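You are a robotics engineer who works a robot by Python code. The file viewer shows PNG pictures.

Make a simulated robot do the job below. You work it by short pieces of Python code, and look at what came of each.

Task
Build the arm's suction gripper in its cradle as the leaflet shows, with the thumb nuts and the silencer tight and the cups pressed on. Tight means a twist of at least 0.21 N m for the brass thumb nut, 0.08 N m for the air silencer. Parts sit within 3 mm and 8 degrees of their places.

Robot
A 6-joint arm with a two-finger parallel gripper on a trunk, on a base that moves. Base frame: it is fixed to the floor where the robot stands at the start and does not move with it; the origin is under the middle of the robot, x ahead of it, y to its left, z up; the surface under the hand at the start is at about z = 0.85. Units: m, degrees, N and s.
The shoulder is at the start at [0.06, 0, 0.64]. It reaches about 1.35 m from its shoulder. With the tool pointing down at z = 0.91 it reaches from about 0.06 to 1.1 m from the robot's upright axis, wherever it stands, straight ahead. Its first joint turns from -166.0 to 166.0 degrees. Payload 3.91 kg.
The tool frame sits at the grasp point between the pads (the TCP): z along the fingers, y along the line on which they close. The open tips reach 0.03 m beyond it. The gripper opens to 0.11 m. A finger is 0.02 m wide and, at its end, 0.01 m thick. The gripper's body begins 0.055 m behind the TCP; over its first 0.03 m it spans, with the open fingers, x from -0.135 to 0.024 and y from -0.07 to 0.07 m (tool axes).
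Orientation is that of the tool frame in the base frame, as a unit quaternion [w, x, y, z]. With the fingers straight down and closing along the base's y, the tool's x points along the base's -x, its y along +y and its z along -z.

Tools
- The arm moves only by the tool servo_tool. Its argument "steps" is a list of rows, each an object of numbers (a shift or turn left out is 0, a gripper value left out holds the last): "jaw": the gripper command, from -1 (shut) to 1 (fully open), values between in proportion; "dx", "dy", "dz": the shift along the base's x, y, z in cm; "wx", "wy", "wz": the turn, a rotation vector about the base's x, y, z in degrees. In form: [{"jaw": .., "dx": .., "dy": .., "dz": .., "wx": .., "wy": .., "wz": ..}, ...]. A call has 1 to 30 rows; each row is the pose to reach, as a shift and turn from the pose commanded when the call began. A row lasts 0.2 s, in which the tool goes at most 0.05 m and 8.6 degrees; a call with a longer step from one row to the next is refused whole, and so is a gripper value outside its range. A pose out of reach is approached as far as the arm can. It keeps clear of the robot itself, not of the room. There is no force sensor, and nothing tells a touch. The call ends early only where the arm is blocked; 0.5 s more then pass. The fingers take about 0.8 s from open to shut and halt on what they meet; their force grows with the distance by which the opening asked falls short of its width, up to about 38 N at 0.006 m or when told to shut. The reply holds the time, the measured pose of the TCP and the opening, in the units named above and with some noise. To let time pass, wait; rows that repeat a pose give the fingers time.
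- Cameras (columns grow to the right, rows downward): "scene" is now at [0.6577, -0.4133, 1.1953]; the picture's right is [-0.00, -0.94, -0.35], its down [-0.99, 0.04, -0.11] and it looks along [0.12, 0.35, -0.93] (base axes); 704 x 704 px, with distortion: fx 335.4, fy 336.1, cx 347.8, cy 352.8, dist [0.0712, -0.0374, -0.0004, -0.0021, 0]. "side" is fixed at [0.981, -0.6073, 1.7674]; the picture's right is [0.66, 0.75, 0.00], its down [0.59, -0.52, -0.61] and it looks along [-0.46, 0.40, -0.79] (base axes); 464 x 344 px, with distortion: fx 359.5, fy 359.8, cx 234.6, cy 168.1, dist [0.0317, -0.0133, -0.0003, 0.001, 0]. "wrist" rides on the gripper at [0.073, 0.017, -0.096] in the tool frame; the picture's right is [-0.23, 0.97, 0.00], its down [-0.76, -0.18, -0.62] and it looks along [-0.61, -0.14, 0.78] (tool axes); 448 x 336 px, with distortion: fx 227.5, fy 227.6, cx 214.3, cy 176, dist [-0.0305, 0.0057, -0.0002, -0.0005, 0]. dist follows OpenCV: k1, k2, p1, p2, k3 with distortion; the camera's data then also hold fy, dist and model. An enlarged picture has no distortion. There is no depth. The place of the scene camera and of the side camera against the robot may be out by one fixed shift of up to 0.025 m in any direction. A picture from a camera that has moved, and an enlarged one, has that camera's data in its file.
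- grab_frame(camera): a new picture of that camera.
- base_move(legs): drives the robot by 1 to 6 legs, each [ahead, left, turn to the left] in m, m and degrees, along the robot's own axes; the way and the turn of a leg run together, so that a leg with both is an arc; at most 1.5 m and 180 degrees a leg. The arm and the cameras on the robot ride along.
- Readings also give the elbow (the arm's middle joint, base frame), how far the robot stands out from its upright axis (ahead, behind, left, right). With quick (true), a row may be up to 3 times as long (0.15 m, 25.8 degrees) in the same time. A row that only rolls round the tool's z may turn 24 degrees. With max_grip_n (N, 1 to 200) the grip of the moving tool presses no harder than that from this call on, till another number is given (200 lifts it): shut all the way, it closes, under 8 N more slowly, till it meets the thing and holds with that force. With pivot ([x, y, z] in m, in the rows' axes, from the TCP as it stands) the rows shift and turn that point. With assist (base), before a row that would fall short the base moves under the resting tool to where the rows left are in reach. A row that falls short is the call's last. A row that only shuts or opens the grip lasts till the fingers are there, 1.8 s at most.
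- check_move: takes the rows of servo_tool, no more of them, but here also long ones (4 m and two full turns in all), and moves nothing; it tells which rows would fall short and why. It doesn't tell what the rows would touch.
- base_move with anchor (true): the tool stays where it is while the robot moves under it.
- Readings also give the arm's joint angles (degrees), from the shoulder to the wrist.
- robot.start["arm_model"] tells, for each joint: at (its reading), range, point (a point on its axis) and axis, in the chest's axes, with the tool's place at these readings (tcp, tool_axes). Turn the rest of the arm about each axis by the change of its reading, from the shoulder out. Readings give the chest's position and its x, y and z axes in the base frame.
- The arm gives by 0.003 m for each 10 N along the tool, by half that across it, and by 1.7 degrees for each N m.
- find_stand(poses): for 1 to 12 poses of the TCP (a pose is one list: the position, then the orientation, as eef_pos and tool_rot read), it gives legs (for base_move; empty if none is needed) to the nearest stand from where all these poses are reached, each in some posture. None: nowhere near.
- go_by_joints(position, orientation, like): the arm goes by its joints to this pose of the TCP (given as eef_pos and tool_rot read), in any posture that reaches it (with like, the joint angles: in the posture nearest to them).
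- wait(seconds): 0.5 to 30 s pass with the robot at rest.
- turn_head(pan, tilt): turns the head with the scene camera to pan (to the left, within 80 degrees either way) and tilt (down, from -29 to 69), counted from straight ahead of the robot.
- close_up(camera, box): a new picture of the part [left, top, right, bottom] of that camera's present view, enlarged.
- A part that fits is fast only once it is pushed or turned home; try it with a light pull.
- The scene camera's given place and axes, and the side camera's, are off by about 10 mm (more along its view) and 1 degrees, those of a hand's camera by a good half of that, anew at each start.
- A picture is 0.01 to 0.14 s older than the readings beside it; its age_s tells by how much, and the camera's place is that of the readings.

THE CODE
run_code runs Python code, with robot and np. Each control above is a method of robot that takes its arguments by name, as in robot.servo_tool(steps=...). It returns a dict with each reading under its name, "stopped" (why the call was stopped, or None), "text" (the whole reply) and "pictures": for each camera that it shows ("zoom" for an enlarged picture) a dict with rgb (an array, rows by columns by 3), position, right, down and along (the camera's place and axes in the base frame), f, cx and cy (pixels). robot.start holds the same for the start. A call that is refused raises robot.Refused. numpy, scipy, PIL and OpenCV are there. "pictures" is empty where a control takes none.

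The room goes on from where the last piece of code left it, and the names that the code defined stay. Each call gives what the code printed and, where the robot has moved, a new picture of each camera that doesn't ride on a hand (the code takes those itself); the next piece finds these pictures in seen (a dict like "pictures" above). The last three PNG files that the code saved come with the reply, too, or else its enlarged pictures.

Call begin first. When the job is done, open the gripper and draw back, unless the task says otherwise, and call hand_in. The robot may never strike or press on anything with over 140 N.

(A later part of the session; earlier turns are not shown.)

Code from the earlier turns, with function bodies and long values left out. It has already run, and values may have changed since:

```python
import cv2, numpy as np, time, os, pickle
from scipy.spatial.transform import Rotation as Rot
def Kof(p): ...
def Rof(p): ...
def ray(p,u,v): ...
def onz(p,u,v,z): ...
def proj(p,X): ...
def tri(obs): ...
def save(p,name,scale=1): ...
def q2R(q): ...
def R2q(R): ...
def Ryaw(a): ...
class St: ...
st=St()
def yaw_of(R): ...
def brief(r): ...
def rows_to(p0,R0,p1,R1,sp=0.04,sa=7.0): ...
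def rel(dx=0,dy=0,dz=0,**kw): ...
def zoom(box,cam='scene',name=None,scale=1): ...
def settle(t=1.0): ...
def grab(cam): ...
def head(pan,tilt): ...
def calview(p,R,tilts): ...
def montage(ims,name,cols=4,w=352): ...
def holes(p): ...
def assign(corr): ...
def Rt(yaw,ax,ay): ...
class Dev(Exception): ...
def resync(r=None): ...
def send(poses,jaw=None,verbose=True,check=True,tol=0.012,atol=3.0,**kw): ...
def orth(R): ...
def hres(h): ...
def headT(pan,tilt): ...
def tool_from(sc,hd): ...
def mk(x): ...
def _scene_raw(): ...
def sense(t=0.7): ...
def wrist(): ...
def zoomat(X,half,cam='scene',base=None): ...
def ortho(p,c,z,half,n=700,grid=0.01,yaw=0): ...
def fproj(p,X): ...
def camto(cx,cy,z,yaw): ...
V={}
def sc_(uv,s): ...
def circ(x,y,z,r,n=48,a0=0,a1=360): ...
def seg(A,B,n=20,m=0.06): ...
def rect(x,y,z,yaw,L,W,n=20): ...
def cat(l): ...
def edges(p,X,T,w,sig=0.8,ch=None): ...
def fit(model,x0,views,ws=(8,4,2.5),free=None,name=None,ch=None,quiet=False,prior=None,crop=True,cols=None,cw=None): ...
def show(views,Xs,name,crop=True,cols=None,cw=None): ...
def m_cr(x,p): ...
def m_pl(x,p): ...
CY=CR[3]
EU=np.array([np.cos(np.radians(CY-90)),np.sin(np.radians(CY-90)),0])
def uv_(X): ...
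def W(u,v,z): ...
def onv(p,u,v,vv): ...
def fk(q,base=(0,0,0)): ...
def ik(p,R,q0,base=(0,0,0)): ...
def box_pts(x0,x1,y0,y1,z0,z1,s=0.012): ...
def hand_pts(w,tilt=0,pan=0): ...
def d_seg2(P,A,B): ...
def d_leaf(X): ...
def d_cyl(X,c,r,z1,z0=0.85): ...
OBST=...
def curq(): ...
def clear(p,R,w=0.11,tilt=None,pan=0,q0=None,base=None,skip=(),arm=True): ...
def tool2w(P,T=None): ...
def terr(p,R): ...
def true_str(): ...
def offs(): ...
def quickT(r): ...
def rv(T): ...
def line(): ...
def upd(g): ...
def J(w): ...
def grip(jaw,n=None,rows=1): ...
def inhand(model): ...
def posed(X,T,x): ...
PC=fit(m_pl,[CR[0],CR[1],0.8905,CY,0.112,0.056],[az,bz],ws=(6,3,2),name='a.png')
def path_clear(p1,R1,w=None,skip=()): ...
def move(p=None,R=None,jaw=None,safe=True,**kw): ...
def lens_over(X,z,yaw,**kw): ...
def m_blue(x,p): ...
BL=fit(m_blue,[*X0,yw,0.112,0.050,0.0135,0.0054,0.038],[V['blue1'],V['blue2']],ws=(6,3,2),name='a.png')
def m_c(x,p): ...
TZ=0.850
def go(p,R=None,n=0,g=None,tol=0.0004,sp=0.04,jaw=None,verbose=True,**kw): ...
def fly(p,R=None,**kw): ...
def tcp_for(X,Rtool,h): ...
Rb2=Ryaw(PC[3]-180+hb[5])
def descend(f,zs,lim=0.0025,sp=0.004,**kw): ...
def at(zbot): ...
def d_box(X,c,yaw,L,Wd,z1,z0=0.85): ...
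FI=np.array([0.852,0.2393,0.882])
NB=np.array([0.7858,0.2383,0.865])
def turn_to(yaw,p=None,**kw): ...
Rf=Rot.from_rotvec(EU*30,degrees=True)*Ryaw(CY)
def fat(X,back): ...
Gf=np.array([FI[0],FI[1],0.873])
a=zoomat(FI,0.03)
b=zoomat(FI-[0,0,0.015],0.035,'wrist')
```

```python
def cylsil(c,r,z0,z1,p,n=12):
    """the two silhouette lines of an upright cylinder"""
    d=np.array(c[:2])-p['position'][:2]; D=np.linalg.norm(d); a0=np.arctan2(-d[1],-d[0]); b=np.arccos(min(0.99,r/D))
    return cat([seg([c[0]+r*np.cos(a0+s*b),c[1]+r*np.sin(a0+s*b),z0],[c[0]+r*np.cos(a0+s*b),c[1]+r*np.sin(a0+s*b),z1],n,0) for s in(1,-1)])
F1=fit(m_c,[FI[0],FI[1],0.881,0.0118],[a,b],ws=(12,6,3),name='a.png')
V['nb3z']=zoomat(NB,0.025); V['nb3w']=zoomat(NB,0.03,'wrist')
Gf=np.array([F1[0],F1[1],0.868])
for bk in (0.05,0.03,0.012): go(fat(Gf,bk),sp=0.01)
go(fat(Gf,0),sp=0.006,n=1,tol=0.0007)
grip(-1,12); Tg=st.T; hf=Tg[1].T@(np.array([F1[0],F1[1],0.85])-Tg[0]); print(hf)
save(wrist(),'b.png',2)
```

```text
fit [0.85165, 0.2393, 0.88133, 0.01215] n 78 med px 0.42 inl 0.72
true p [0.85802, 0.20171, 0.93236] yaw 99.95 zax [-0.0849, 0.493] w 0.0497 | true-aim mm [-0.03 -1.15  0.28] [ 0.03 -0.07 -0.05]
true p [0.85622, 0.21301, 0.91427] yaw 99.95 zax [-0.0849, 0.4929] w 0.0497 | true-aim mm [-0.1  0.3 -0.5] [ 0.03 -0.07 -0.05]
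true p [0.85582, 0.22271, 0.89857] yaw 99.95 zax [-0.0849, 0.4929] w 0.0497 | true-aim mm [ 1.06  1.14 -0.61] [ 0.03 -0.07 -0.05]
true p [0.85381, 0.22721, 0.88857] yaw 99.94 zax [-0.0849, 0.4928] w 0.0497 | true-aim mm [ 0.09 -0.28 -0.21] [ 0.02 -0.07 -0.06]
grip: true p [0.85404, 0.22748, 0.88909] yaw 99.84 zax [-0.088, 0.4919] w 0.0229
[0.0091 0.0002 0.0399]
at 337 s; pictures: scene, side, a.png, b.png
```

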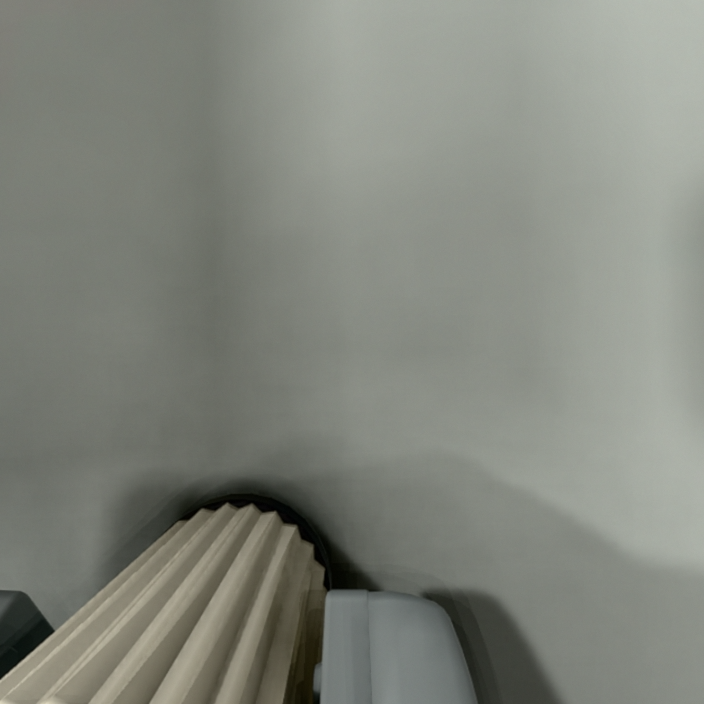

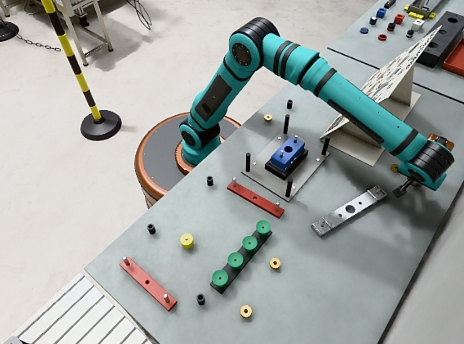

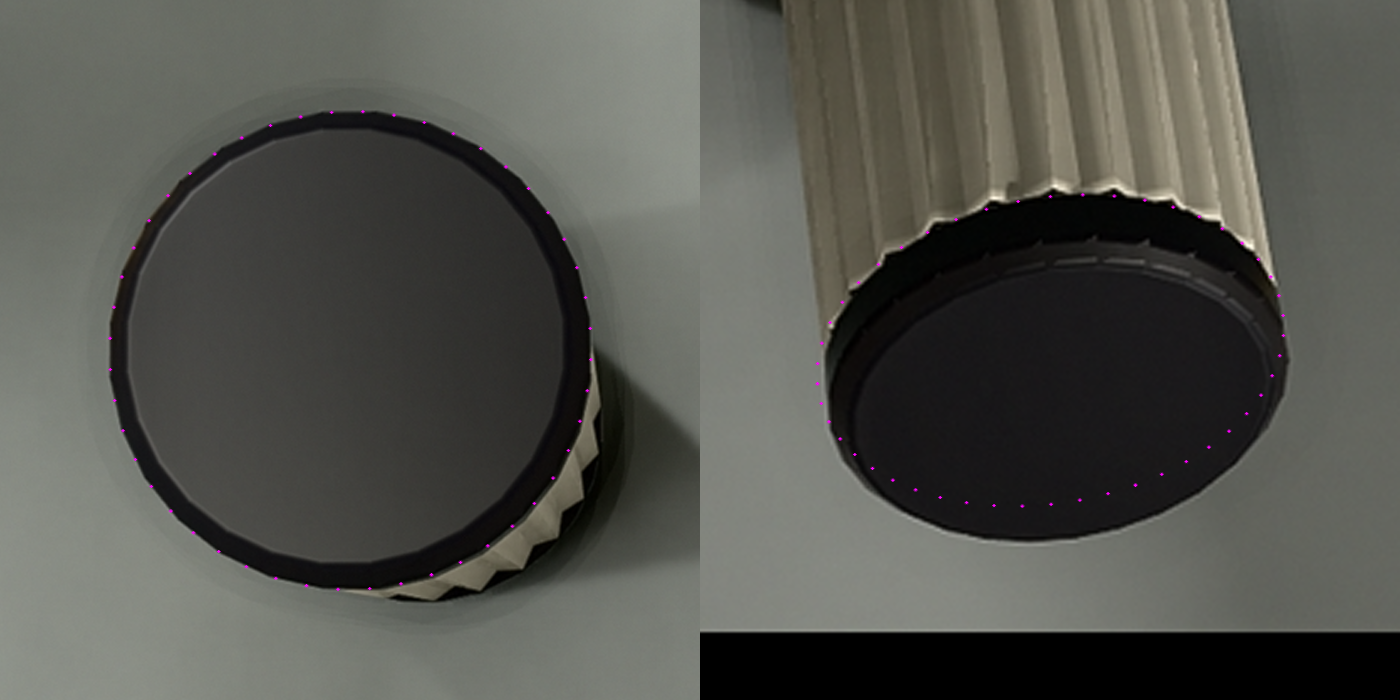

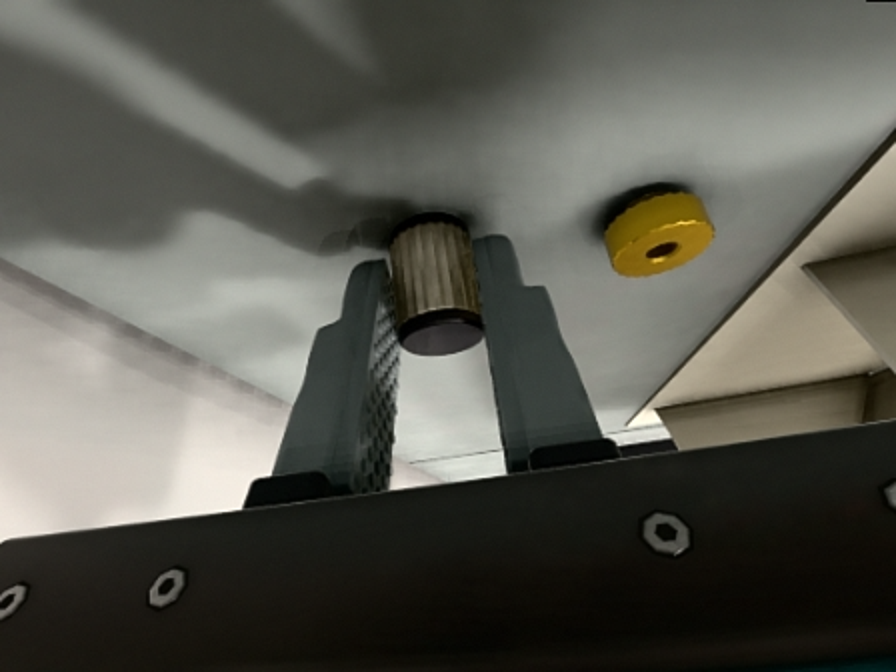

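```python
go(fat(Gf+[0,0,0.012],0),sp=0.006); fly(fat(Gf+[0,0,0.03],0.06),sp=0.02)
SPOT=np.array([0.85,-0.18,0.85])
def at(z): return np.array([SPOT[0],SPOT[1],z])-Rf.apply(hf)
fly(at(0.93),sp=0.03)
for z in (0.88,0.865,0.856): go(at(z),sp=0.01)
save(wrist(),'a.png',2)
descend(at,[0.852,0.850,0.849],lim=0.001)
grip(J(0.045),rows=2)
go(st.pt-Rf.apply([0,0,0.03]),sp=0.01,g=0); fly(st.pt+[0,0,0.08])
a=zoomat(SPOT+[0,0,0.03],0.03); b=zoomat(SPOT+[0,0,0.02],0.035,'wrist'); montage([a,b],'b.png',2,600)
```

```text
true p [0.85324, 0.22706, 0.90102] yaw 99.84 zax [-0.0879, 0.4913] w 0.0229 | true-aim mm [-0.49 -0.42  0.23] [-0.08  0.12 -0.04]
true p [0.85874, 0.19627, 0.97161] yaw 99.84 zax [-0.0878, 0.4915] w 0.0229 | true-aim mm [-0.17 -1.67  0.86] [-0.07  0.11 -0.04]
true p [0.85376, -0.19138, 0.96789] yaw 99.90 zax [-0.0872, 0.4963] w 0.0229 | true-aim mm [ 1.45  0.47 -1.2 ] [ 0.25  0.07 -0.04]
true p [0.85377, -0.19258, 0.91839] yaw 99.91 zax [-0.0872, 0.4964] w 0.0229 | true-aim mm [ 1.46 -0.73 -0.7 ] [ 0.26  0.07 -0.03]
true p [0.85306, -0.19168, 0.90359] yaw 99.90 zax [-0.0872, 0.4963] w 0.0229 | true-aim mm [ 0.75  0.17 -0.5 ] [ 0.25  0.07 -0.04]
true p [0.85296, -0.19268, 0.89519] yaw 99.90 zax [-0.0872, 0.4963] w 0.0229 | true-aim mm [ 0.65 -0.83  0.1 ] [ 0.25  0.07 -0.04]
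true p [0.85236, -0.19178, 0.89089] yaw 99.90 zax [-0.0872, 0.4963] w 0.0229 | true-aim mm [ 0.05  0.07 -0.2 ] [ 0.25  0.07 -0.04]
true p [0.85266, -0.19188, 0.88909] yaw 99.90 zax [-0.0871, 0.4964] w 0.0229 | true-aim mm [ 0.35 -0.03 -0.  ] [ 0.26  0.07 -0.04]
true p [0.85286, -0.19283, 0.88911] yaw 99.88 zax [-0.0879, 0.4915] w 0.0229 | true-aim mm [ 0.55 -0.97  1.02] [-0.07  0.11 -0.01]
resting at aim 0.849
grip: true p [0.85256, -0.19286, 0.88816] yaw 100.14 zax [-0.0815, 0.4938] w 0.0450
true p [0.85337, -0.20736, 0.91506] yaw 100.14 zax [-0.0814, 0.4937] w 0.0450 | true-aim mm [-1.54 -0.73  0.99] [ 0.08 -0.33 -0.01]
true p [0.85516, -0.20636, 0.99276] yaw 100.13 zax [-0.0816, 0.4938] w 0.0450 | true-aim mm [ 0.26  0.27 -1.31] [ 0.08 -0.32 -0.01]
at 359 s; pictures: scene, side, a.png, b.png
```

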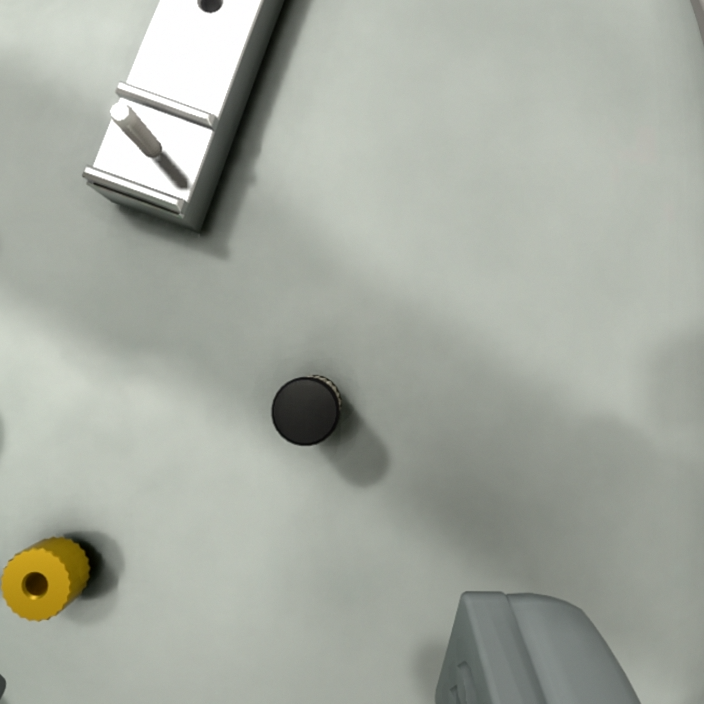

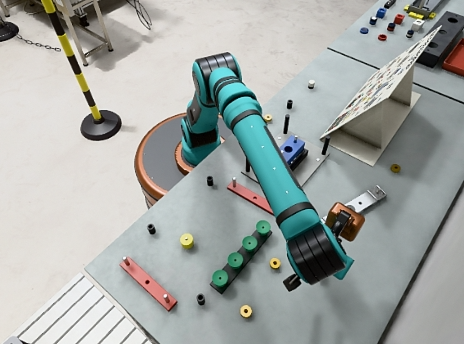

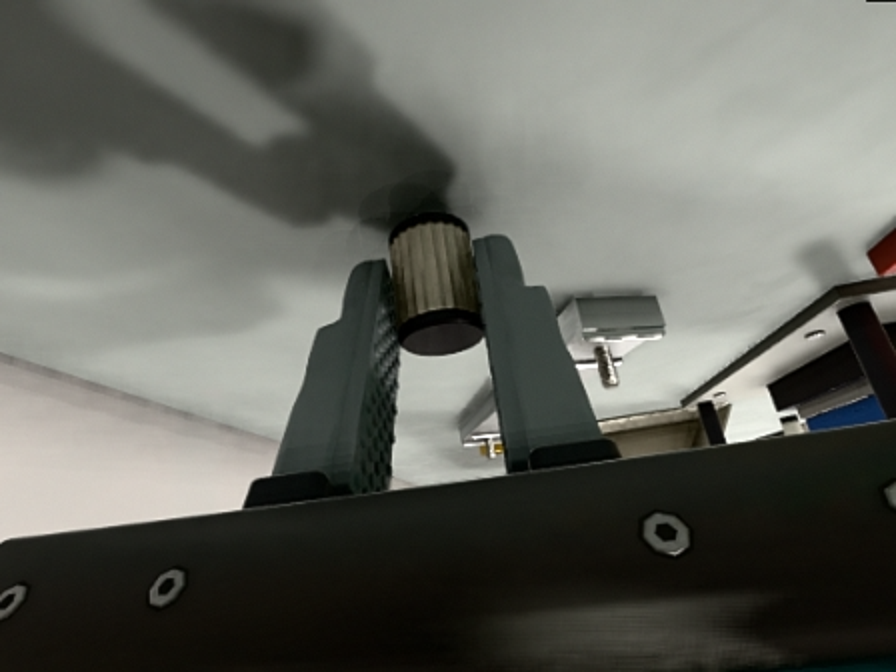

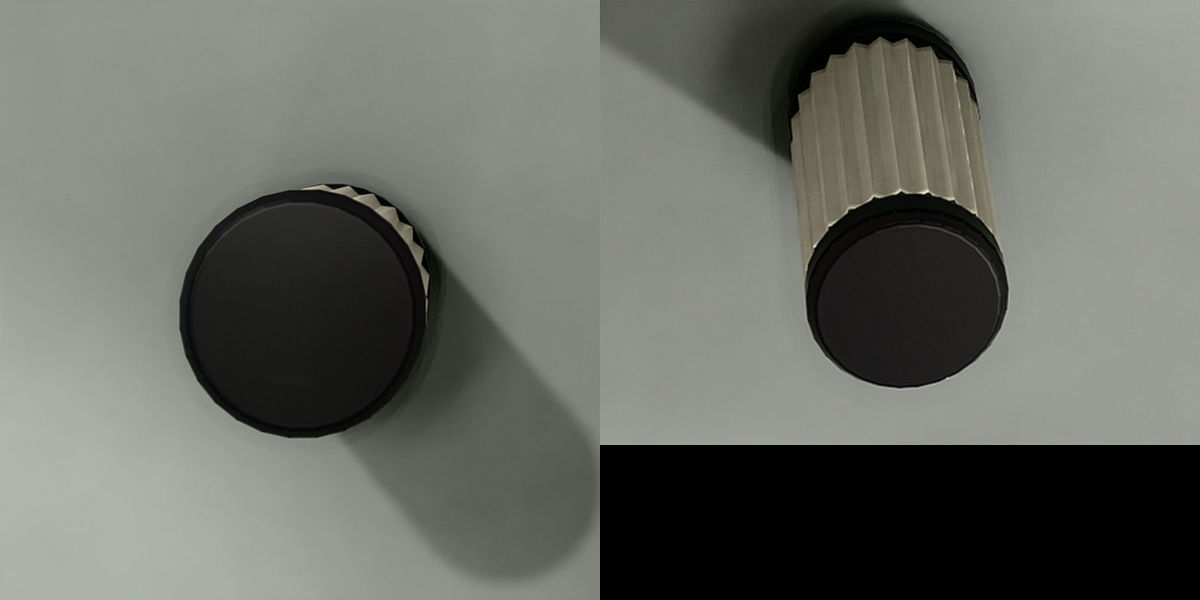

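```python
X,e=tri([(a,302*704/600,314*704/600),(b,(908-600)*448/600,305*448/600)]); print(X,e)
F2=fit(m_c,[X[0],X[1],0.8825,0.012],[a],ws=(10,5,3),free=[0,1,3])
p=V['blue2']
for uv in [(1023-704,350),(1045-704,312),(1030-704,385)]:
    print([ (z,round(float(np.linalg.norm(onz(p,*uv,z)[:2]-BL[:2])),4)) for z in (0.85,0.852,0.854,0.856,0.858)])
fly([0.78,-0.25,1.02],Ryaw(100)); turn_to(-80)
head(0,15)
fly([F2[0],F2[1],0.96],Ryaw(-80)); go([F2[0],F2[1],0.935],sp=0.015)
a2=zoomat([F2[0],F2[1],0.87],0.03); b2=zoomat([F2[0],F2[1],0.87],0.03,'wrist')
def m_fil(x,p): return cat([cylsil(x,x[3],x[2]-0.0035,x[2]-0.0015,p,4),cylsil(x,x[3],0.851,0.853,p,4),circ(x[0],x[1],x[2],x[3]-0.001,40)])
show([a,b,a2,b2],circ(F2[0],F2[1],0.884,0.011)[0],'a.png')
```

```text
[ 0.8506 -0.1805  0.8839] [array([-3.8, -0.8]), array([-2.,  0.])]
fit [0.85084, -0.18054, 0.8825, 0.01197] n 48 med px 0.32 inl 0.88
[(0.85, 0.0143), (0.852, 0.0136), (0.854, 0.013), (0.856, 0.0123), (0.858, 0.0116)]
[(0.85, 0.014), (0.852, 0.0133), (0.854, 0.0126), (0.856, 0.0119), (0.858, 0.0112)]
[(0.85, 0.0141), (0.852, 0.0137), (0.854, 0.0133), (0.856, 0.0129), (0.858, 0.0125)]
true p [0.78024, -0.24933, 1.02225] yaw 100.03 zax [-0.0034, 0.0014] w 0.0450 | true-aim mm [0.24 0.67 2.25] [0.08 0.19 0.03]
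true p [0.77908, -0.24922, 1.02005] yaw -79.87 zax [0.001, -0.0144] w 0.0450 | true-aim mm [-0.92  0.78  0.05] [-0.82 -0.06  0.13]
true p [0.84895, -0.18003, 0.9616] yaw -79.92 zax [-0.0007, -0.0049] w 0.0450 | true-aim mm [-1.89  0.52  1.6 ] [-0.28  0.04  0.08]
true p [0.84976, -0.17993, 0.93491] yaw -79.93 zax [-0.0009, -0.0048] w 0.0450 | true-aim mm [-1.08  0.62 -0.09] [-0.28  0.05  0.07]
at 372 s; pictures: scene, side, a.png
```

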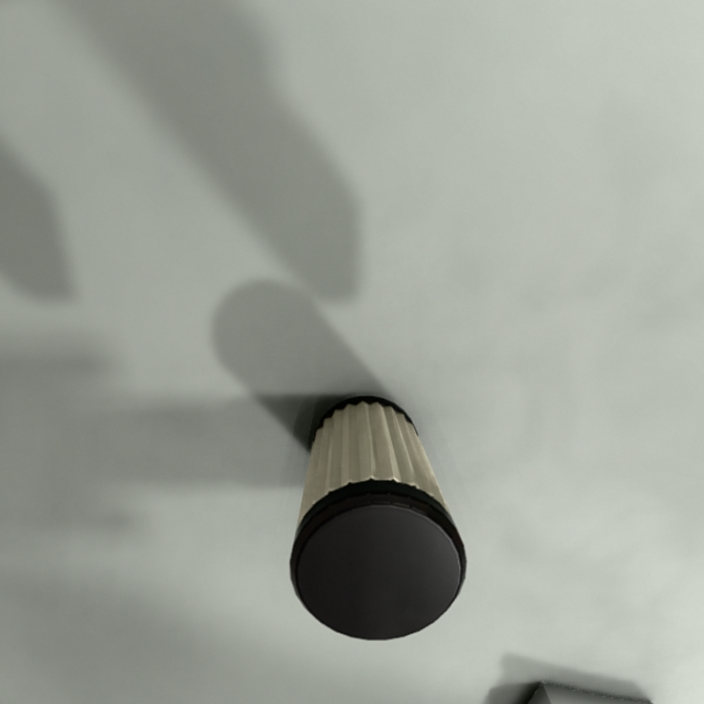

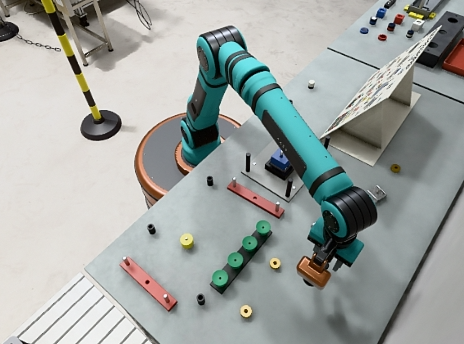

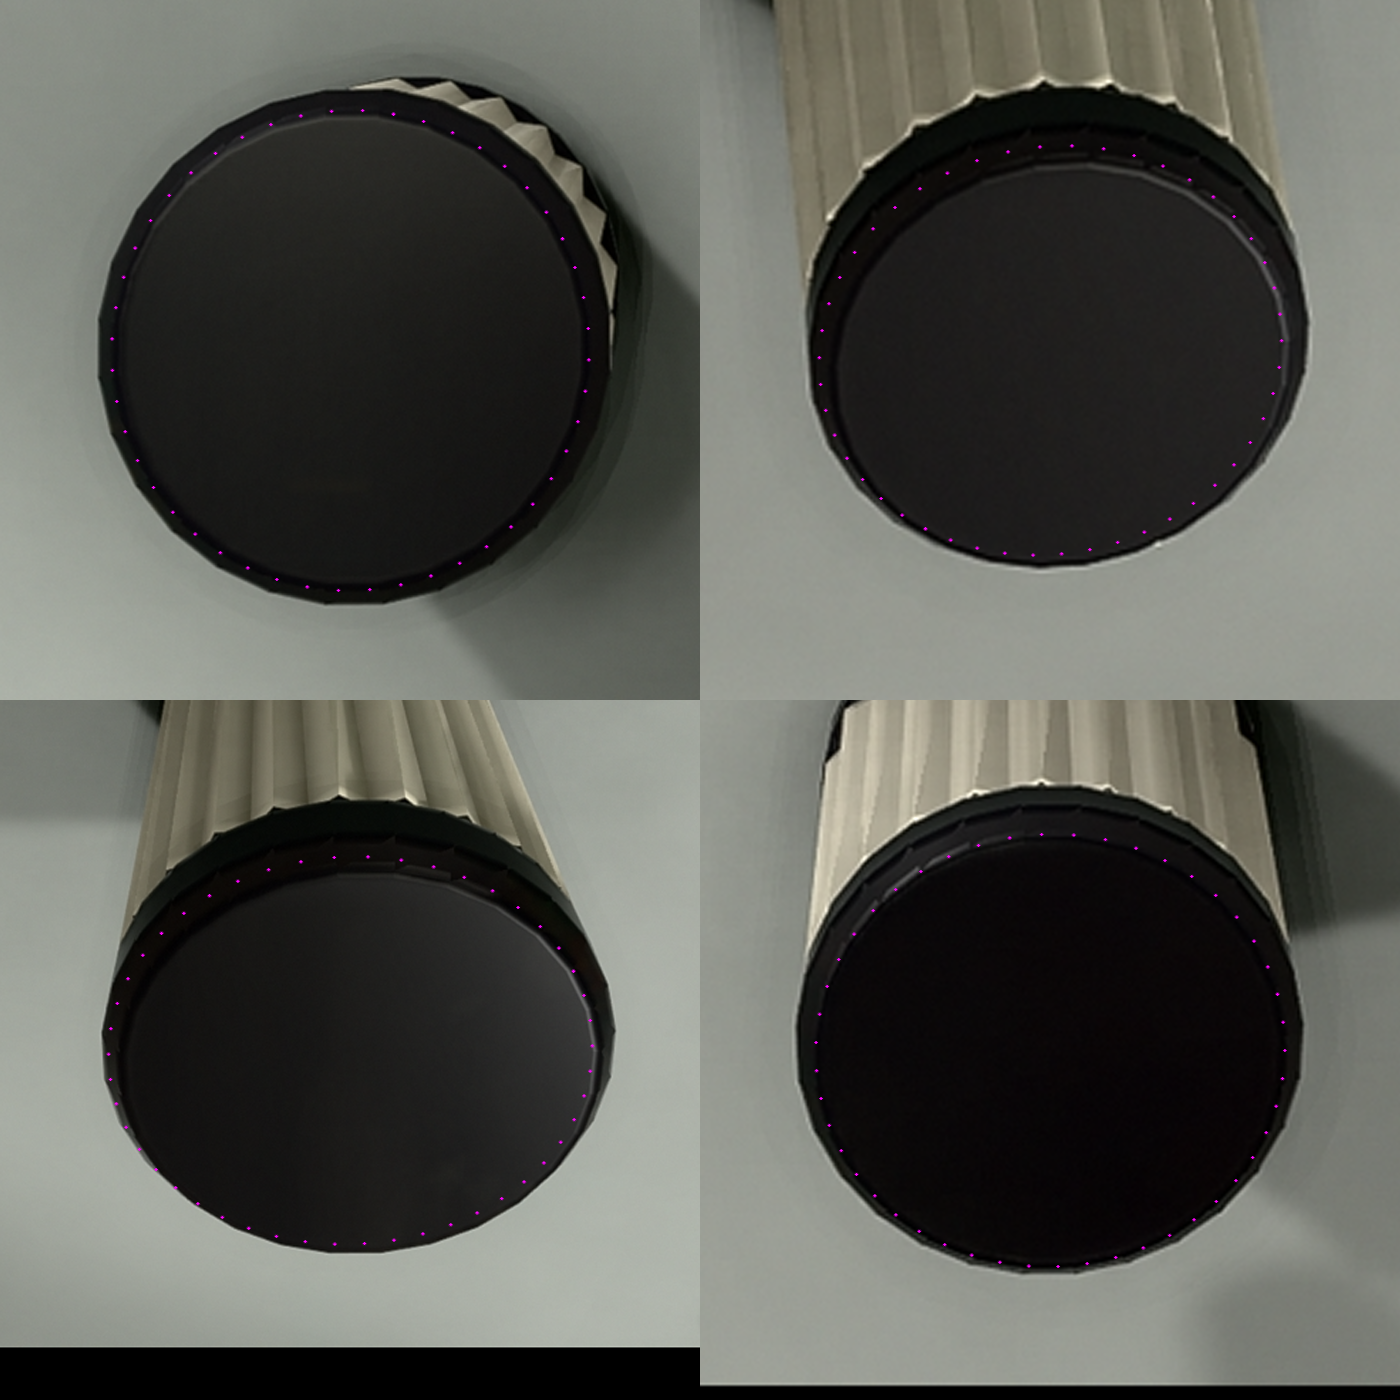

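```python
BC=fit(m_blue,[0.5427,0.0043,0.9213,100,*BL[4:]],[V['blueC1']],ws=(8,4,2),free=[0,1,3],name='a.png')
def pick(X,ztip,R,wopen,force,stages=(0.03,0.014,0.005),tol=0.0006):
    zt=ztip+0.03
    first=True
    for d in stages:
        go([X[0],X[1],zt+d],R,sp=0.015 if first else 0.008,jaw=J(wopen),verbose=False); first=False
    go([X[0],X[1],zt],R,sp=0.005,n=3,tol=tol)
    grip(-1,force); Tg=st.T; h=Tg[1].T@(np.array([X[0],X[1],TZ])-Tg[0]); print('base point in tool',h)
    return h
hf=pick([0.8507,-0.1806],0.876,Ryaw(-80),0.045,14,stages=(0.014,0.005))
go(st.pt+[0,0,0.015],sp=0.008); fly([0.85,-0.18,1.03])
fly([BC[0],BC[1],1.03])
def at(z): return tcp_for([BC[0],BC[1],z],Ryaw(-80),[hf[0],0,hf[2]])
for z in (0.95,0.937,0.929): go(at(z),sp=0.01)
go(at(0.9255),sp=0.004,n=2,tol=0.0006)
b=zoomat(tool2w([0,0,0.04])[0],0.04,'wrist')
show([st.sc,b],np.r_[circ(*tool2w([hf[0],0,hf[2]-0.001])[0],0.012)[0],circ(*tool2w([hf[0],0,hf[2]-0.034])[0],0.011)[0],circ(BC[0],BC[1],0.9213,0.0134)[0]],'b.png')
```

```text
fit [0.5425, 0.00505, 0.9213, 100.08581, 0.11154, 0.04985, 0.0134, 0.00539, 0.03802] n 154 med px 0.80 inl 0.64
true p [0.84984, -0.18063, 0.90596] yaw -79.93 zax [0.0057, -0.0016] w 0.0450 | true-aim mm [-0.86 -0.03 -0.04] [-0.09 -0.32  0.07]
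grip: true p [0.84968, -0.18022, 0.90579] yaw -79.95 zax [0.0023, -0.0045] w 0.0232
base point in tool [-0.0003  0.0009  0.0558]
true p [0.85118, -0.18072, 0.92096] yaw -79.95 zax [0.0017, -0.005] w 0.0232 | true-aim mm [ 0.48 -0.12 -0.04] [-0.29 -0.1   0.05]
true p [0.85099, -0.18044, 1.03002] yaw -79.95 zax [-0.001, 0.0046] w 0.0232 | true-aim mm [ 0.99 -0.44  0.02] [0.27 0.06 0.05]
true p [0.54105, 0.00898, 1.03044] yaw -80.00 zax [0.0018, 0.0014] w 0.0232 | true-aim mm [-1.45  3.93  0.44] [ 0.08 -0.1  -0.  ]
true p [0.54245, 0.00628, 1.00614] yaw -80.00 zax [0.0017, 0.0014] w 0.0232 | true-aim mm [-0.    0.96  0.35] [ 0.08 -0.1  -0.  ]
true p [0.54245, 0.00578, 0.99314] yaw -80.00 zax [0.0017, 0.0014] w 0.0232 | true-aim mm [-0.    0.46  0.35] [ 0.08 -0.1  -0.  ]
true p [0.54265, 0.00438, 0.98534] yaw -80.00 zax [0.0019, 0.0015] w 0.0232 | true-aim mm [ 0.19 -0.94  0.55] [ 0.09 -0.11 -0.  ]
true p [0.54145, 0.00478, 0.98114] yaw -80.00 zax [0.0018, 0.0015] w 0.0232 | true-aim mm [-1.   -0.54 -0.15] [ 0.08 -0.1  -0.  ]
at 397 s; pictures: scene, side, a.png, b.png
```

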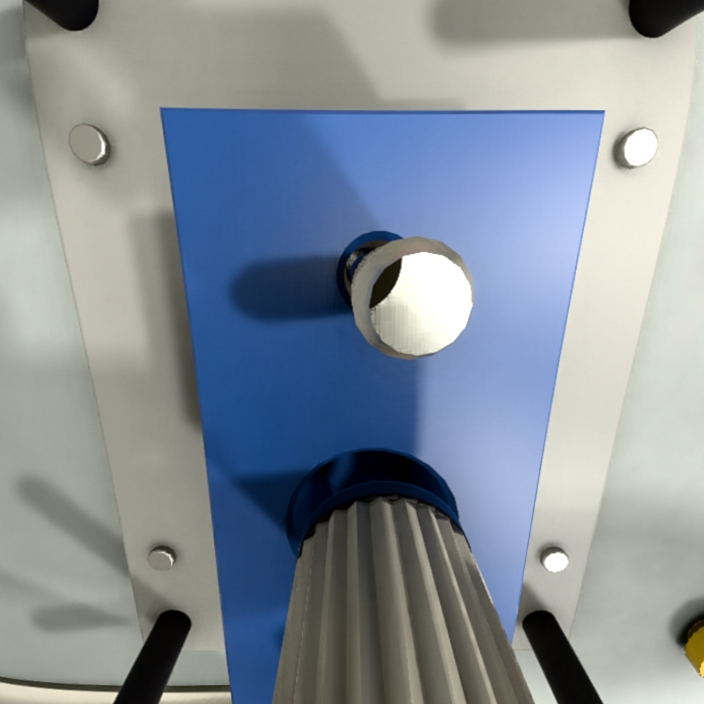

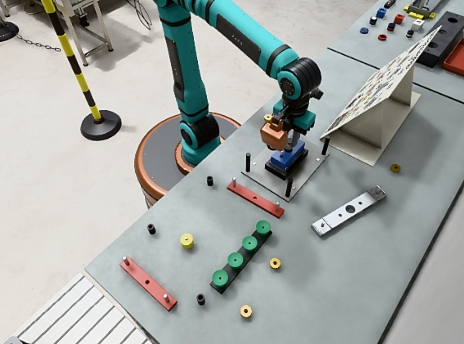

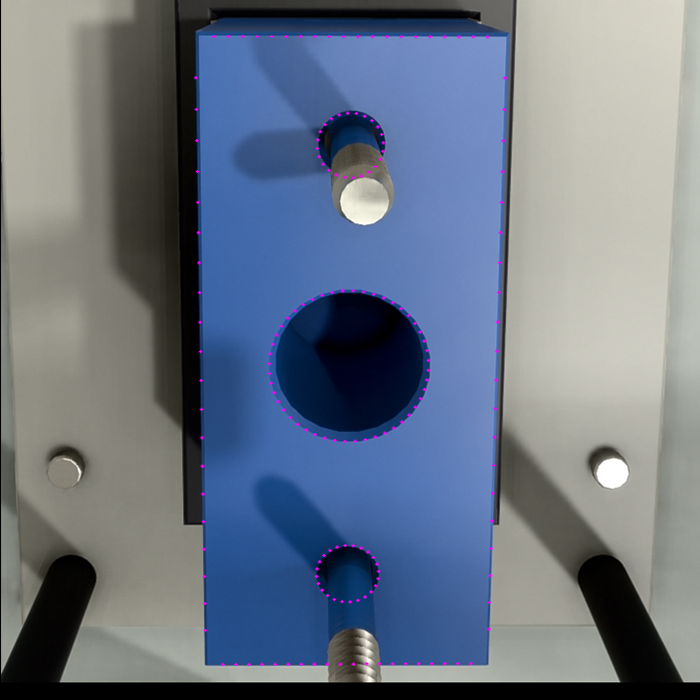

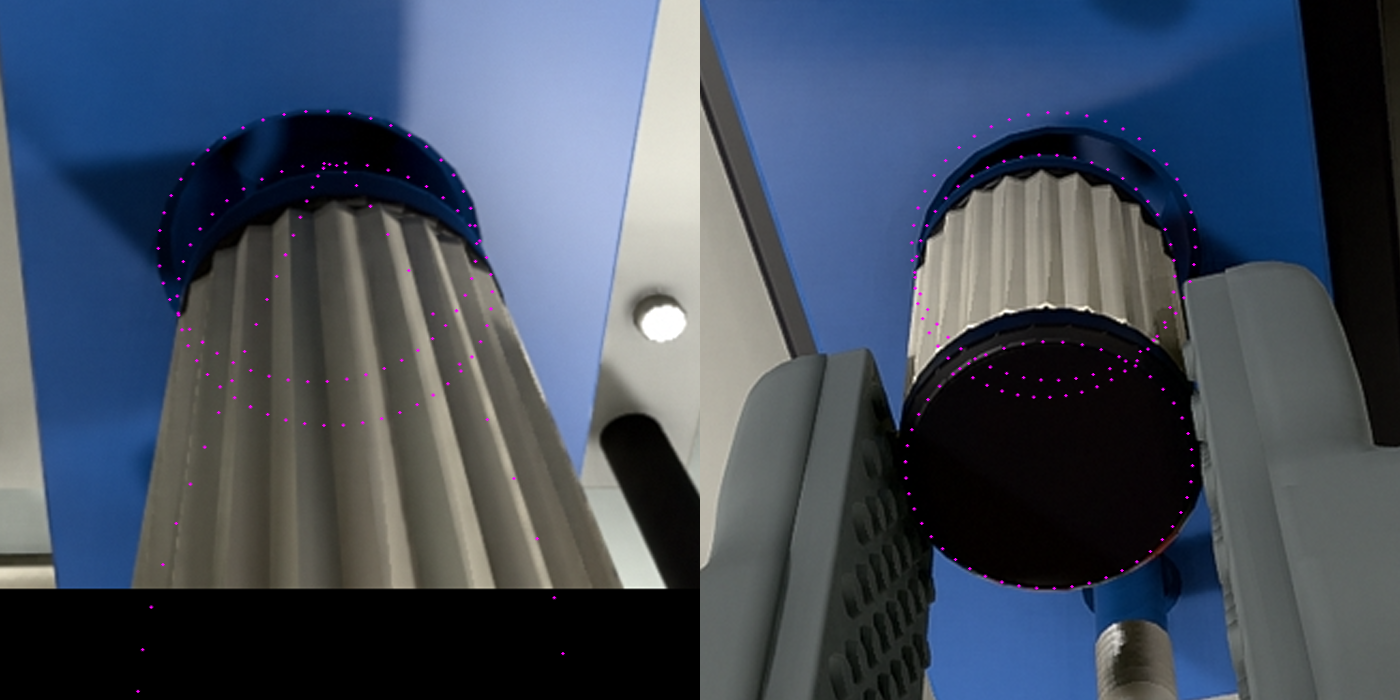

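```python
wz=wrist()
BC=fit(m_blue,[0.5425,0.0047,0.922,100,*BL[4:]],[V['blueC1'],st.sc,wz],ws=(6,4,2),free=[0,1,2,3],name='a.png',crop=False)
show([st.sc,b],np.r_[circ(*tool2w([hf[0],0,hf[2]-0.001])[0],0.012)[0],circ(BC[0],BC[1],BC[2],0.0134)[0]],'b.png')
```

```text
fit [0.54254, 0.00444, 0.92207, 99.93565, 0.11154, 0.04985, 0.0134, 0.00539, 0.03802] n 383 med px 0.29 inl 0.83
at 397 s; pictures: a.png, b.png
```

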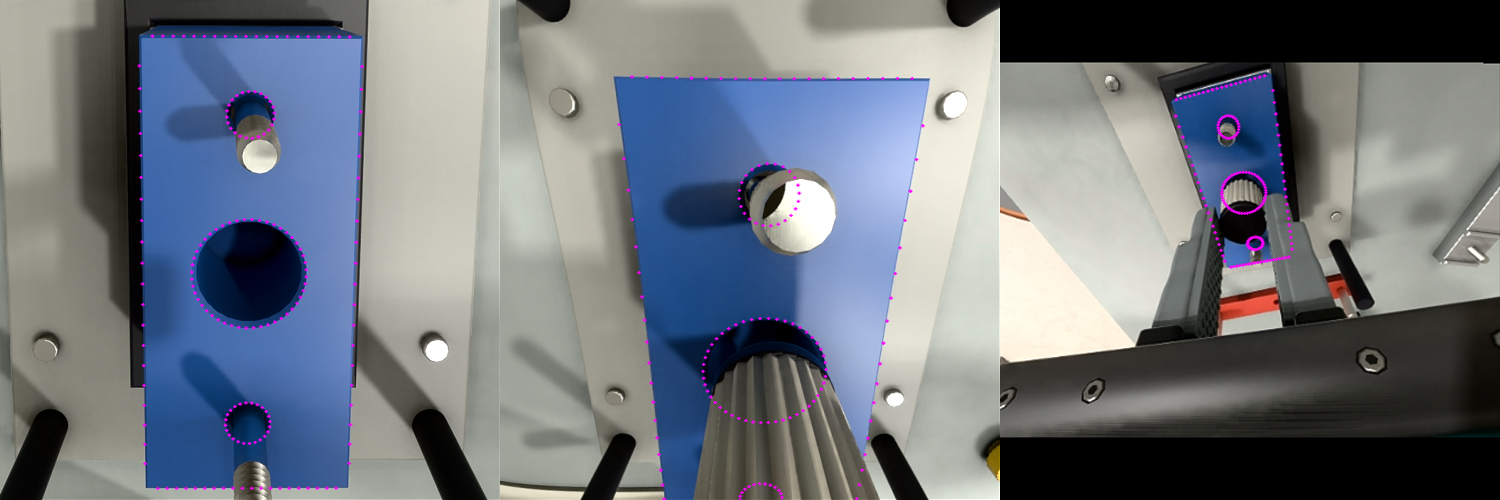

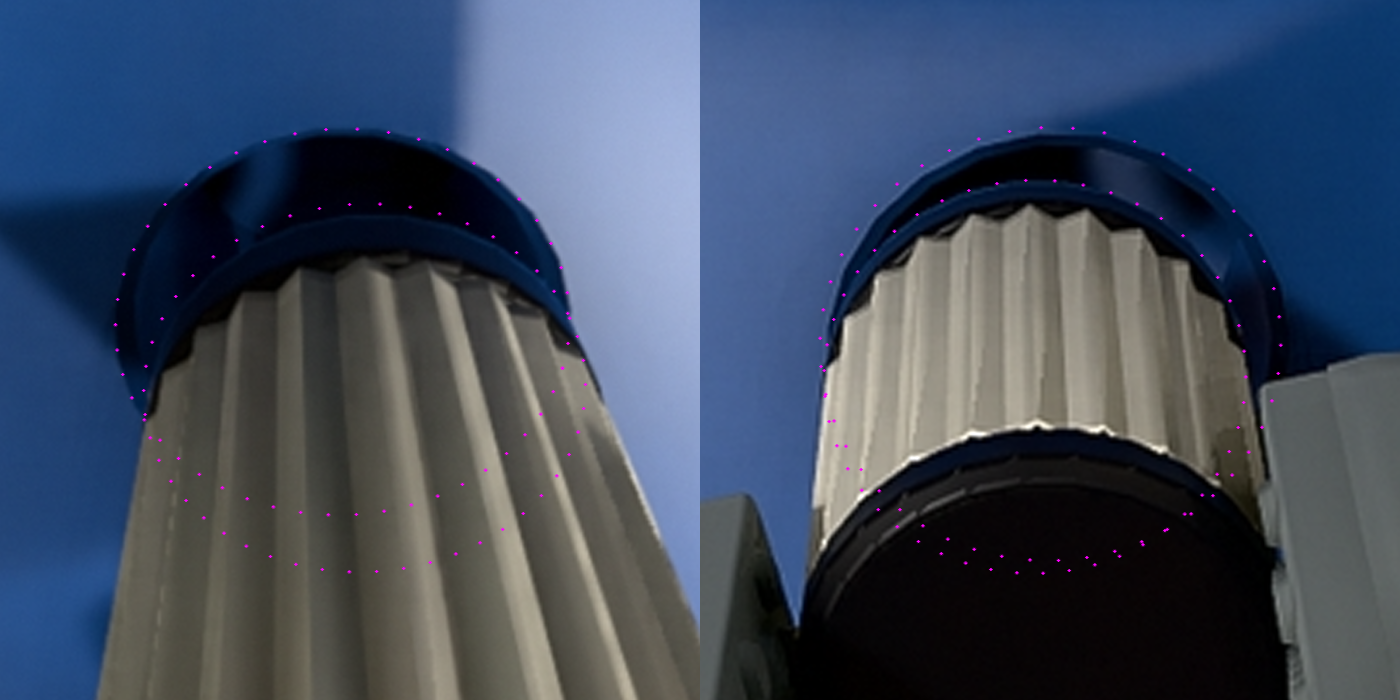

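```python
def at(z): return tcp_for([BC[0],BC[1],z],Ryaw(-80),[0,0,hf[2]])
go(at(0.9245),sp=0.004,n=2,tol=0.0006)
ok=descend(at,[0.921,0.918,0.912,0.905,0.900,0.8975,0.8955],lim=0.002)
save(wrist(),'a.png',2)
```

```text
true p [0.54255, 0.00428, 0.98077] yaw -80.00 zax [-0.0001, 0.0014] w 0.0232 | true-aim mm [ 0.01 -0.16  0.47] [ 0.08  0.01 -0.  ]
true p [0.54355, 0.00428, 0.97777] yaw -80.00 zax [-0.0002, 0.0014] w 0.0232 | true-aim mm [ 1.01 -0.16  0.98] [0.08 0.01 0.  ]
true p [0.54255, 0.00388, 0.97427] yaw -80.00 zax [0.0001, 0.0015] w 0.0232 | true-aim mm [ 0.01 -0.56  0.48] [ 0.09 -0.01 -0.  ]
true p [0.54255, 0.00438, 0.96717] yaw -80.00 zax [-0.0001, 0.0014] w 0.0232 | true-aim mm [ 0.01 -0.06 -0.63] [0.08 0.01 0.  ]
true p [0.54234, 0.00508, 0.9607] yaw -80.00 zax [0.0005, 0.0007] w 0.0232 | true-aim mm [-0.2   0.64 -0.09] [ 0.04 -0.03  0.  ]
Traceback (most recent call last):
  File "code48", line 4, in <module>
    ok=descend(at,[0.921,0.918,0.912,0.905,0.900,0.8975,0.8955],lim=0.002)
  File "code40", line 4, in descend
    e=go(f(z),g=0,sp=sp,**kw)
  File "code39", line 8, in go
    move(p+dp,dR*R,jaw=jaw,sp=sp,verbose=False,**kw); sense(0.6)
    ~~~~^^^^^^^^^^^^^^^^^^^^^^^^^^^^^^^^^^^^^^^^^^^^
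  File "code36", line 14, in move
    if wv[0]<st.minc: raise Dev('too close: %s'%(wv,))
                      ^^^^^^^^^^^^^^^^^^^^^^^^^^^^^^^^
Dev: too close: (0.0018, 'fing', 'blue', [0.541, 0.004, 0.954])
at 404 s; pictures: scene, side
```

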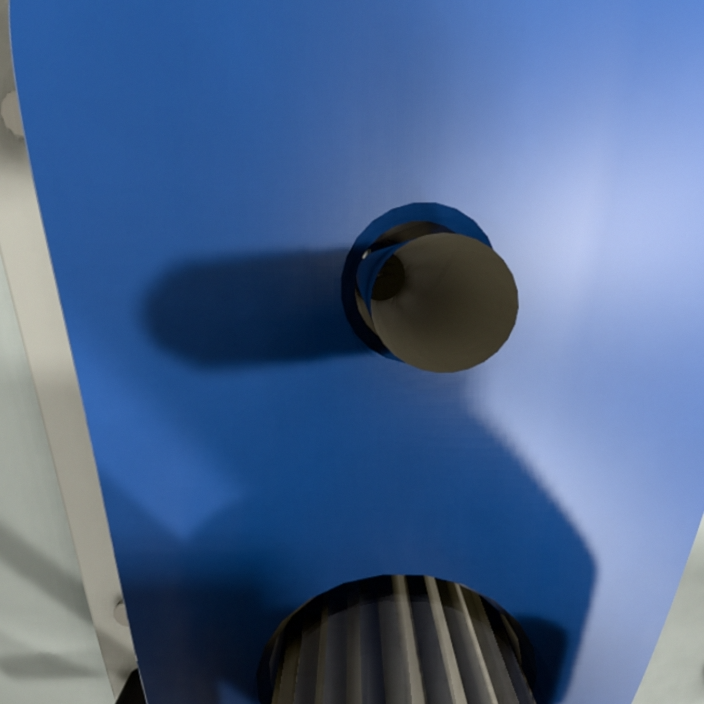

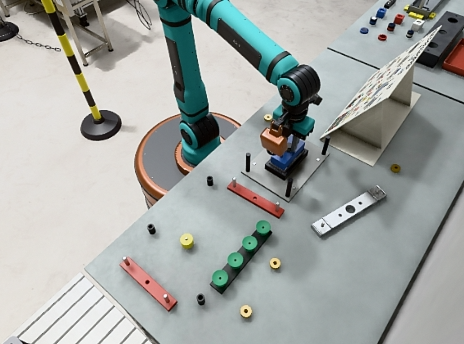

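```python
st.skip=[('fing','blue')]
ok=descend(at,[0.900,0.898,0.8965],lim=0.0015)
grip(J(0.04),rows=2)
go(st.pt+[0,0,0.03],sp=0.01,g=0); go([BC[0],BC[1],1.0])
a=zoomat([BC[0],BC[1],0.928],0.03); b=zoomat([BC[0],BC[1],0.928],0.03,'wrist')
FC=fit(m_c,[BC[0],BC[1],0.931,0.0108],[a,b],ws=(10,5,3),name='a.png')
```

```text
true p [0.54225, 0.00478, 0.95547] yaw -80.00 zax [0.0, 0.0015] w 0.0232 | true-aim mm [-0.29  0.34 -0.32] [ 0.09 -0.   -0.  ]
true p [0.54225, 0.00458, 0.95389] yaw -80.00 zax [0.0003, 0.0018] w 0.0232 | true-aim mm [-0.29  0.14  0.1 ] [ 0.1  -0.02 -0.  ]
true p [0.54264, 0.00508, 0.95373] yaw -79.99 zax [-0.0012, 0.0007] w 0.0232 | true-aim mm [0.1  0.64 1.44] [0.04 0.07 0.01]
grip: true p [0.54291, 0.00517, 0.9518] yaw -79.97 zax [-0.0005, 0.0005] w 0.0401
true p [0.54353, 0.00558, 0.97993] yaw -79.99 zax [-0.0022, 0.0006] w 0.0401 | true-aim mm [ 1.    1.13 -2.36] [0.04 0.12 0.01]
true p [0.54274, 0.00508, 0.99874] yaw -79.99 zax [-0.0022, 0.0007] w 0.0401 | true-aim mm [ 0.2   0.63 -1.26] [0.04 0.12 0.01]
fit [0.54285, 0.00413, 0.93242, 0.01116] n 80 med px 0.67 inl 0.59
at 412 s; pictures: scene, side, a.png
```

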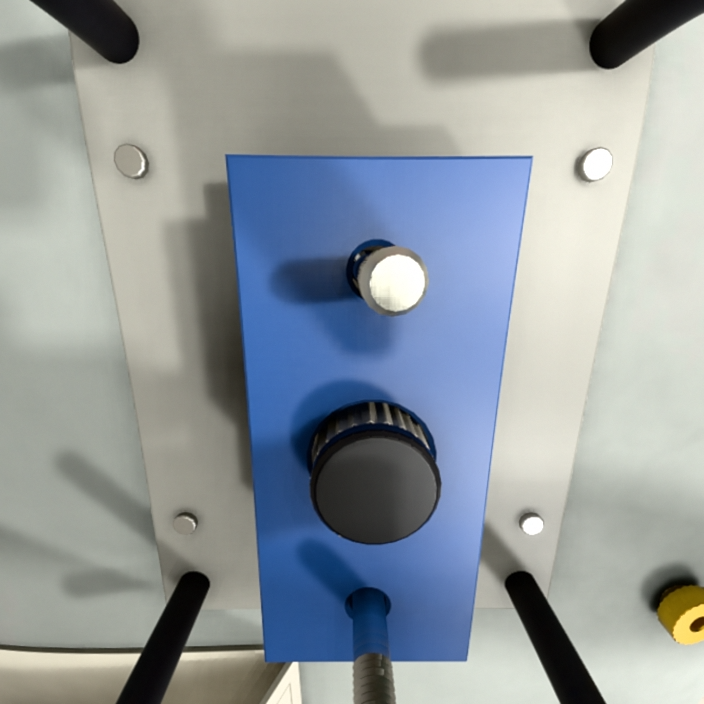

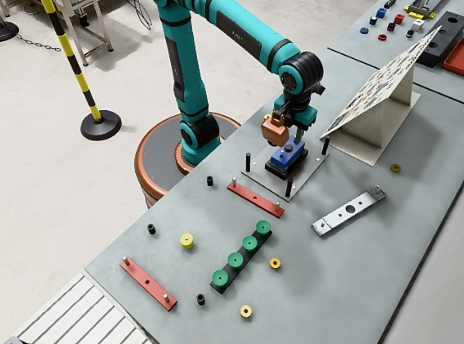

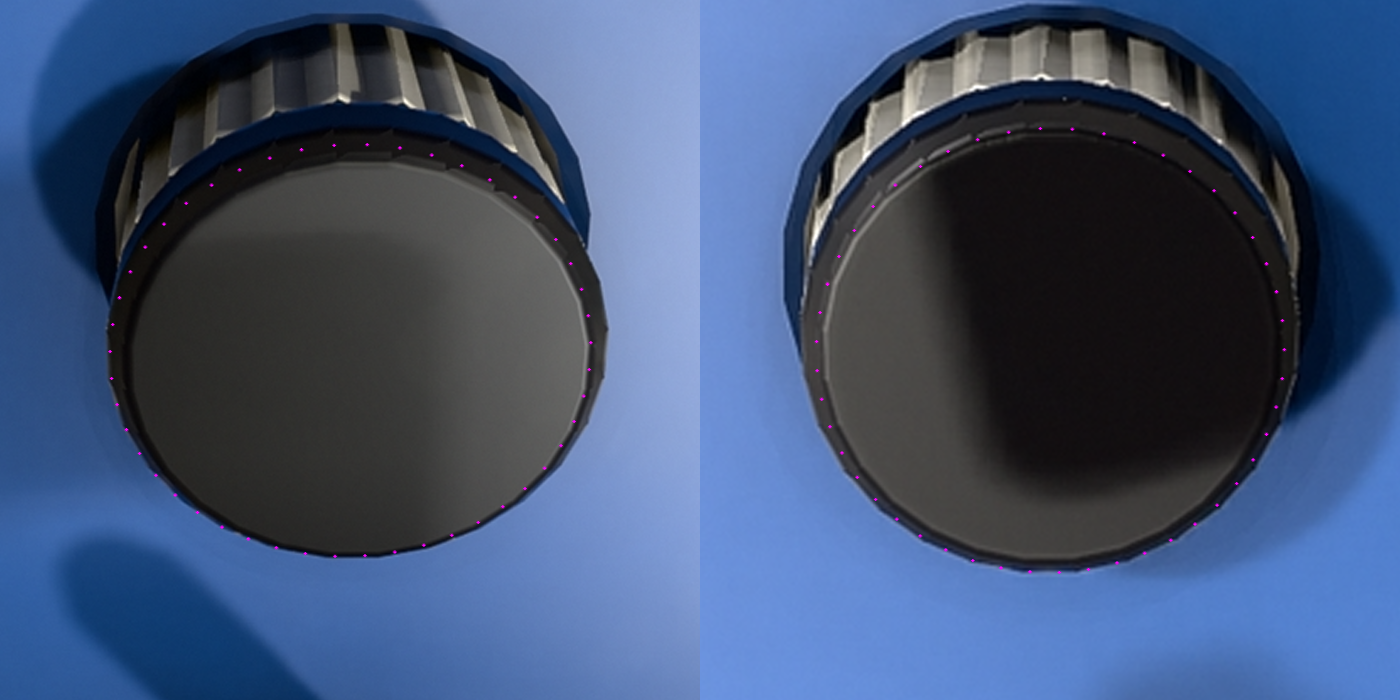

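```python
def m_beam(x,p):
    d=np.array([np.cos(np.radians(x[3])),np.sin(np.radians(x[3])),0]); e=np.array([-d[1],d[0],0]); c=np.array([x[0],x[1],x[2]])
    return cat([seg(c-d*0.08+e*x[4]/2,c+d*0.08+e*x[4]/2),seg(c-d*0.08-e*x[4]/2,c+d*0.08-e*x[4]/2),circ(x[0],x[1],x[2],x[5]),circ(*(c+d*x[7]),x[6],24),circ(*(c-d*x[7]),x[6],24)])
BM=fit(m_beam,[0.7876,0.0116,0.866,80.7,0.039,0.014,0.005,0.038],[V['bm1z'],V['fi1'],V['fi2']],ws=(4,3,2),name='a.png')
st.skip=[]
fly(W(0,-0.03,1.02)); Rm=Ryaw(BM[3]-180)
fly([BM[0],BM[1],0.98],Rm,jaw=J(0.06)); wz=wrist()
BM=fit(m_beam,BM,[V['bm1z'],V['fi1'],V['fi2'],st.sc,wz],ws=(4,3,2))
st.skip=[('fing','beam')]
hm=pick(BM,0.8555,Rm,0.06,200)
del OBST['beam']
go(st.pt+[0,0,0.015],sp=0.008); fly(st.pt+[0,-0.02,0.11],sp=0.025)
wz=wrist()
m_mh=inhand(lambda x:posed(*m_beam(np.array([0,0,0,0,*BM[4:]]),None),x))
hb=fit(m_mh,[hm[0],0,hm[2]-0.016,0,0,0],[wz],ws=(4,2.5,2),name='b.png')
```

```text
fit [0.78764, 0.01208, 0.8659, 80.63464, 0.03961, 0.01406, 0.00501, 0.03802] n 397 med px 0.24 inl 0.94
true p [0.54794, -0.02579, 1.01951] yaw -80.07 zax [-0.0004, -0.0047] w 0.0401 | true-aim mm [ 1.12 -1.16 -0.49] [-0.27  0.02 -0.07]
true p [0.78715, 0.01459, 0.98041] yaw -99.54 zax [0.0009, -0.0022] w 0.0601 | true-aim mm [-0.49  2.51  0.41] [-0.12 -0.05 -0.18]
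fit [0.7876, 0.01208, 0.86576, 80.69012, 0.0395, 0.0141, 0.00509, 0.03802] n 664 med px 0.31 inl 0.89
true p [0.78764, 0.01179, 0.88627] yaw -99.53 zax [-0.0011, -0.0023] w 0.0601 | true-aim mm [ 0.05 -0.28  0.77] [-0.13  0.06 -0.17]
grip: true p [0.78742, 0.01208, 0.88602] yaw -99.52 zax [-0.0015, 0.0038] w 0.0400
base point in tool [-0.0001  0.0002  0.036 ]
true p [0.78591, 0.01158, 0.90022] yaw -99.51 zax [-0.0018, 0.0038] w 0.0395 | true-aim mm [-1.68 -0.49 -0.28] [ 0.22  0.1  -0.14]
true p [0.78561, -0.00832, 1.00892] yaw -99.51 zax [-0.0019, 0.0038] w 0.0395 | true-aim mm [-1.98 -0.39 -1.58] [ 0.22  0.11 -0.14]
fit [-0.00069, 6e-05, 0.02055, 0.50846, -0.03763, -0.06024] n 124 med px 0.36 inl 0.88
at 430 s; pictures: scene, side, a.png, b.png
```

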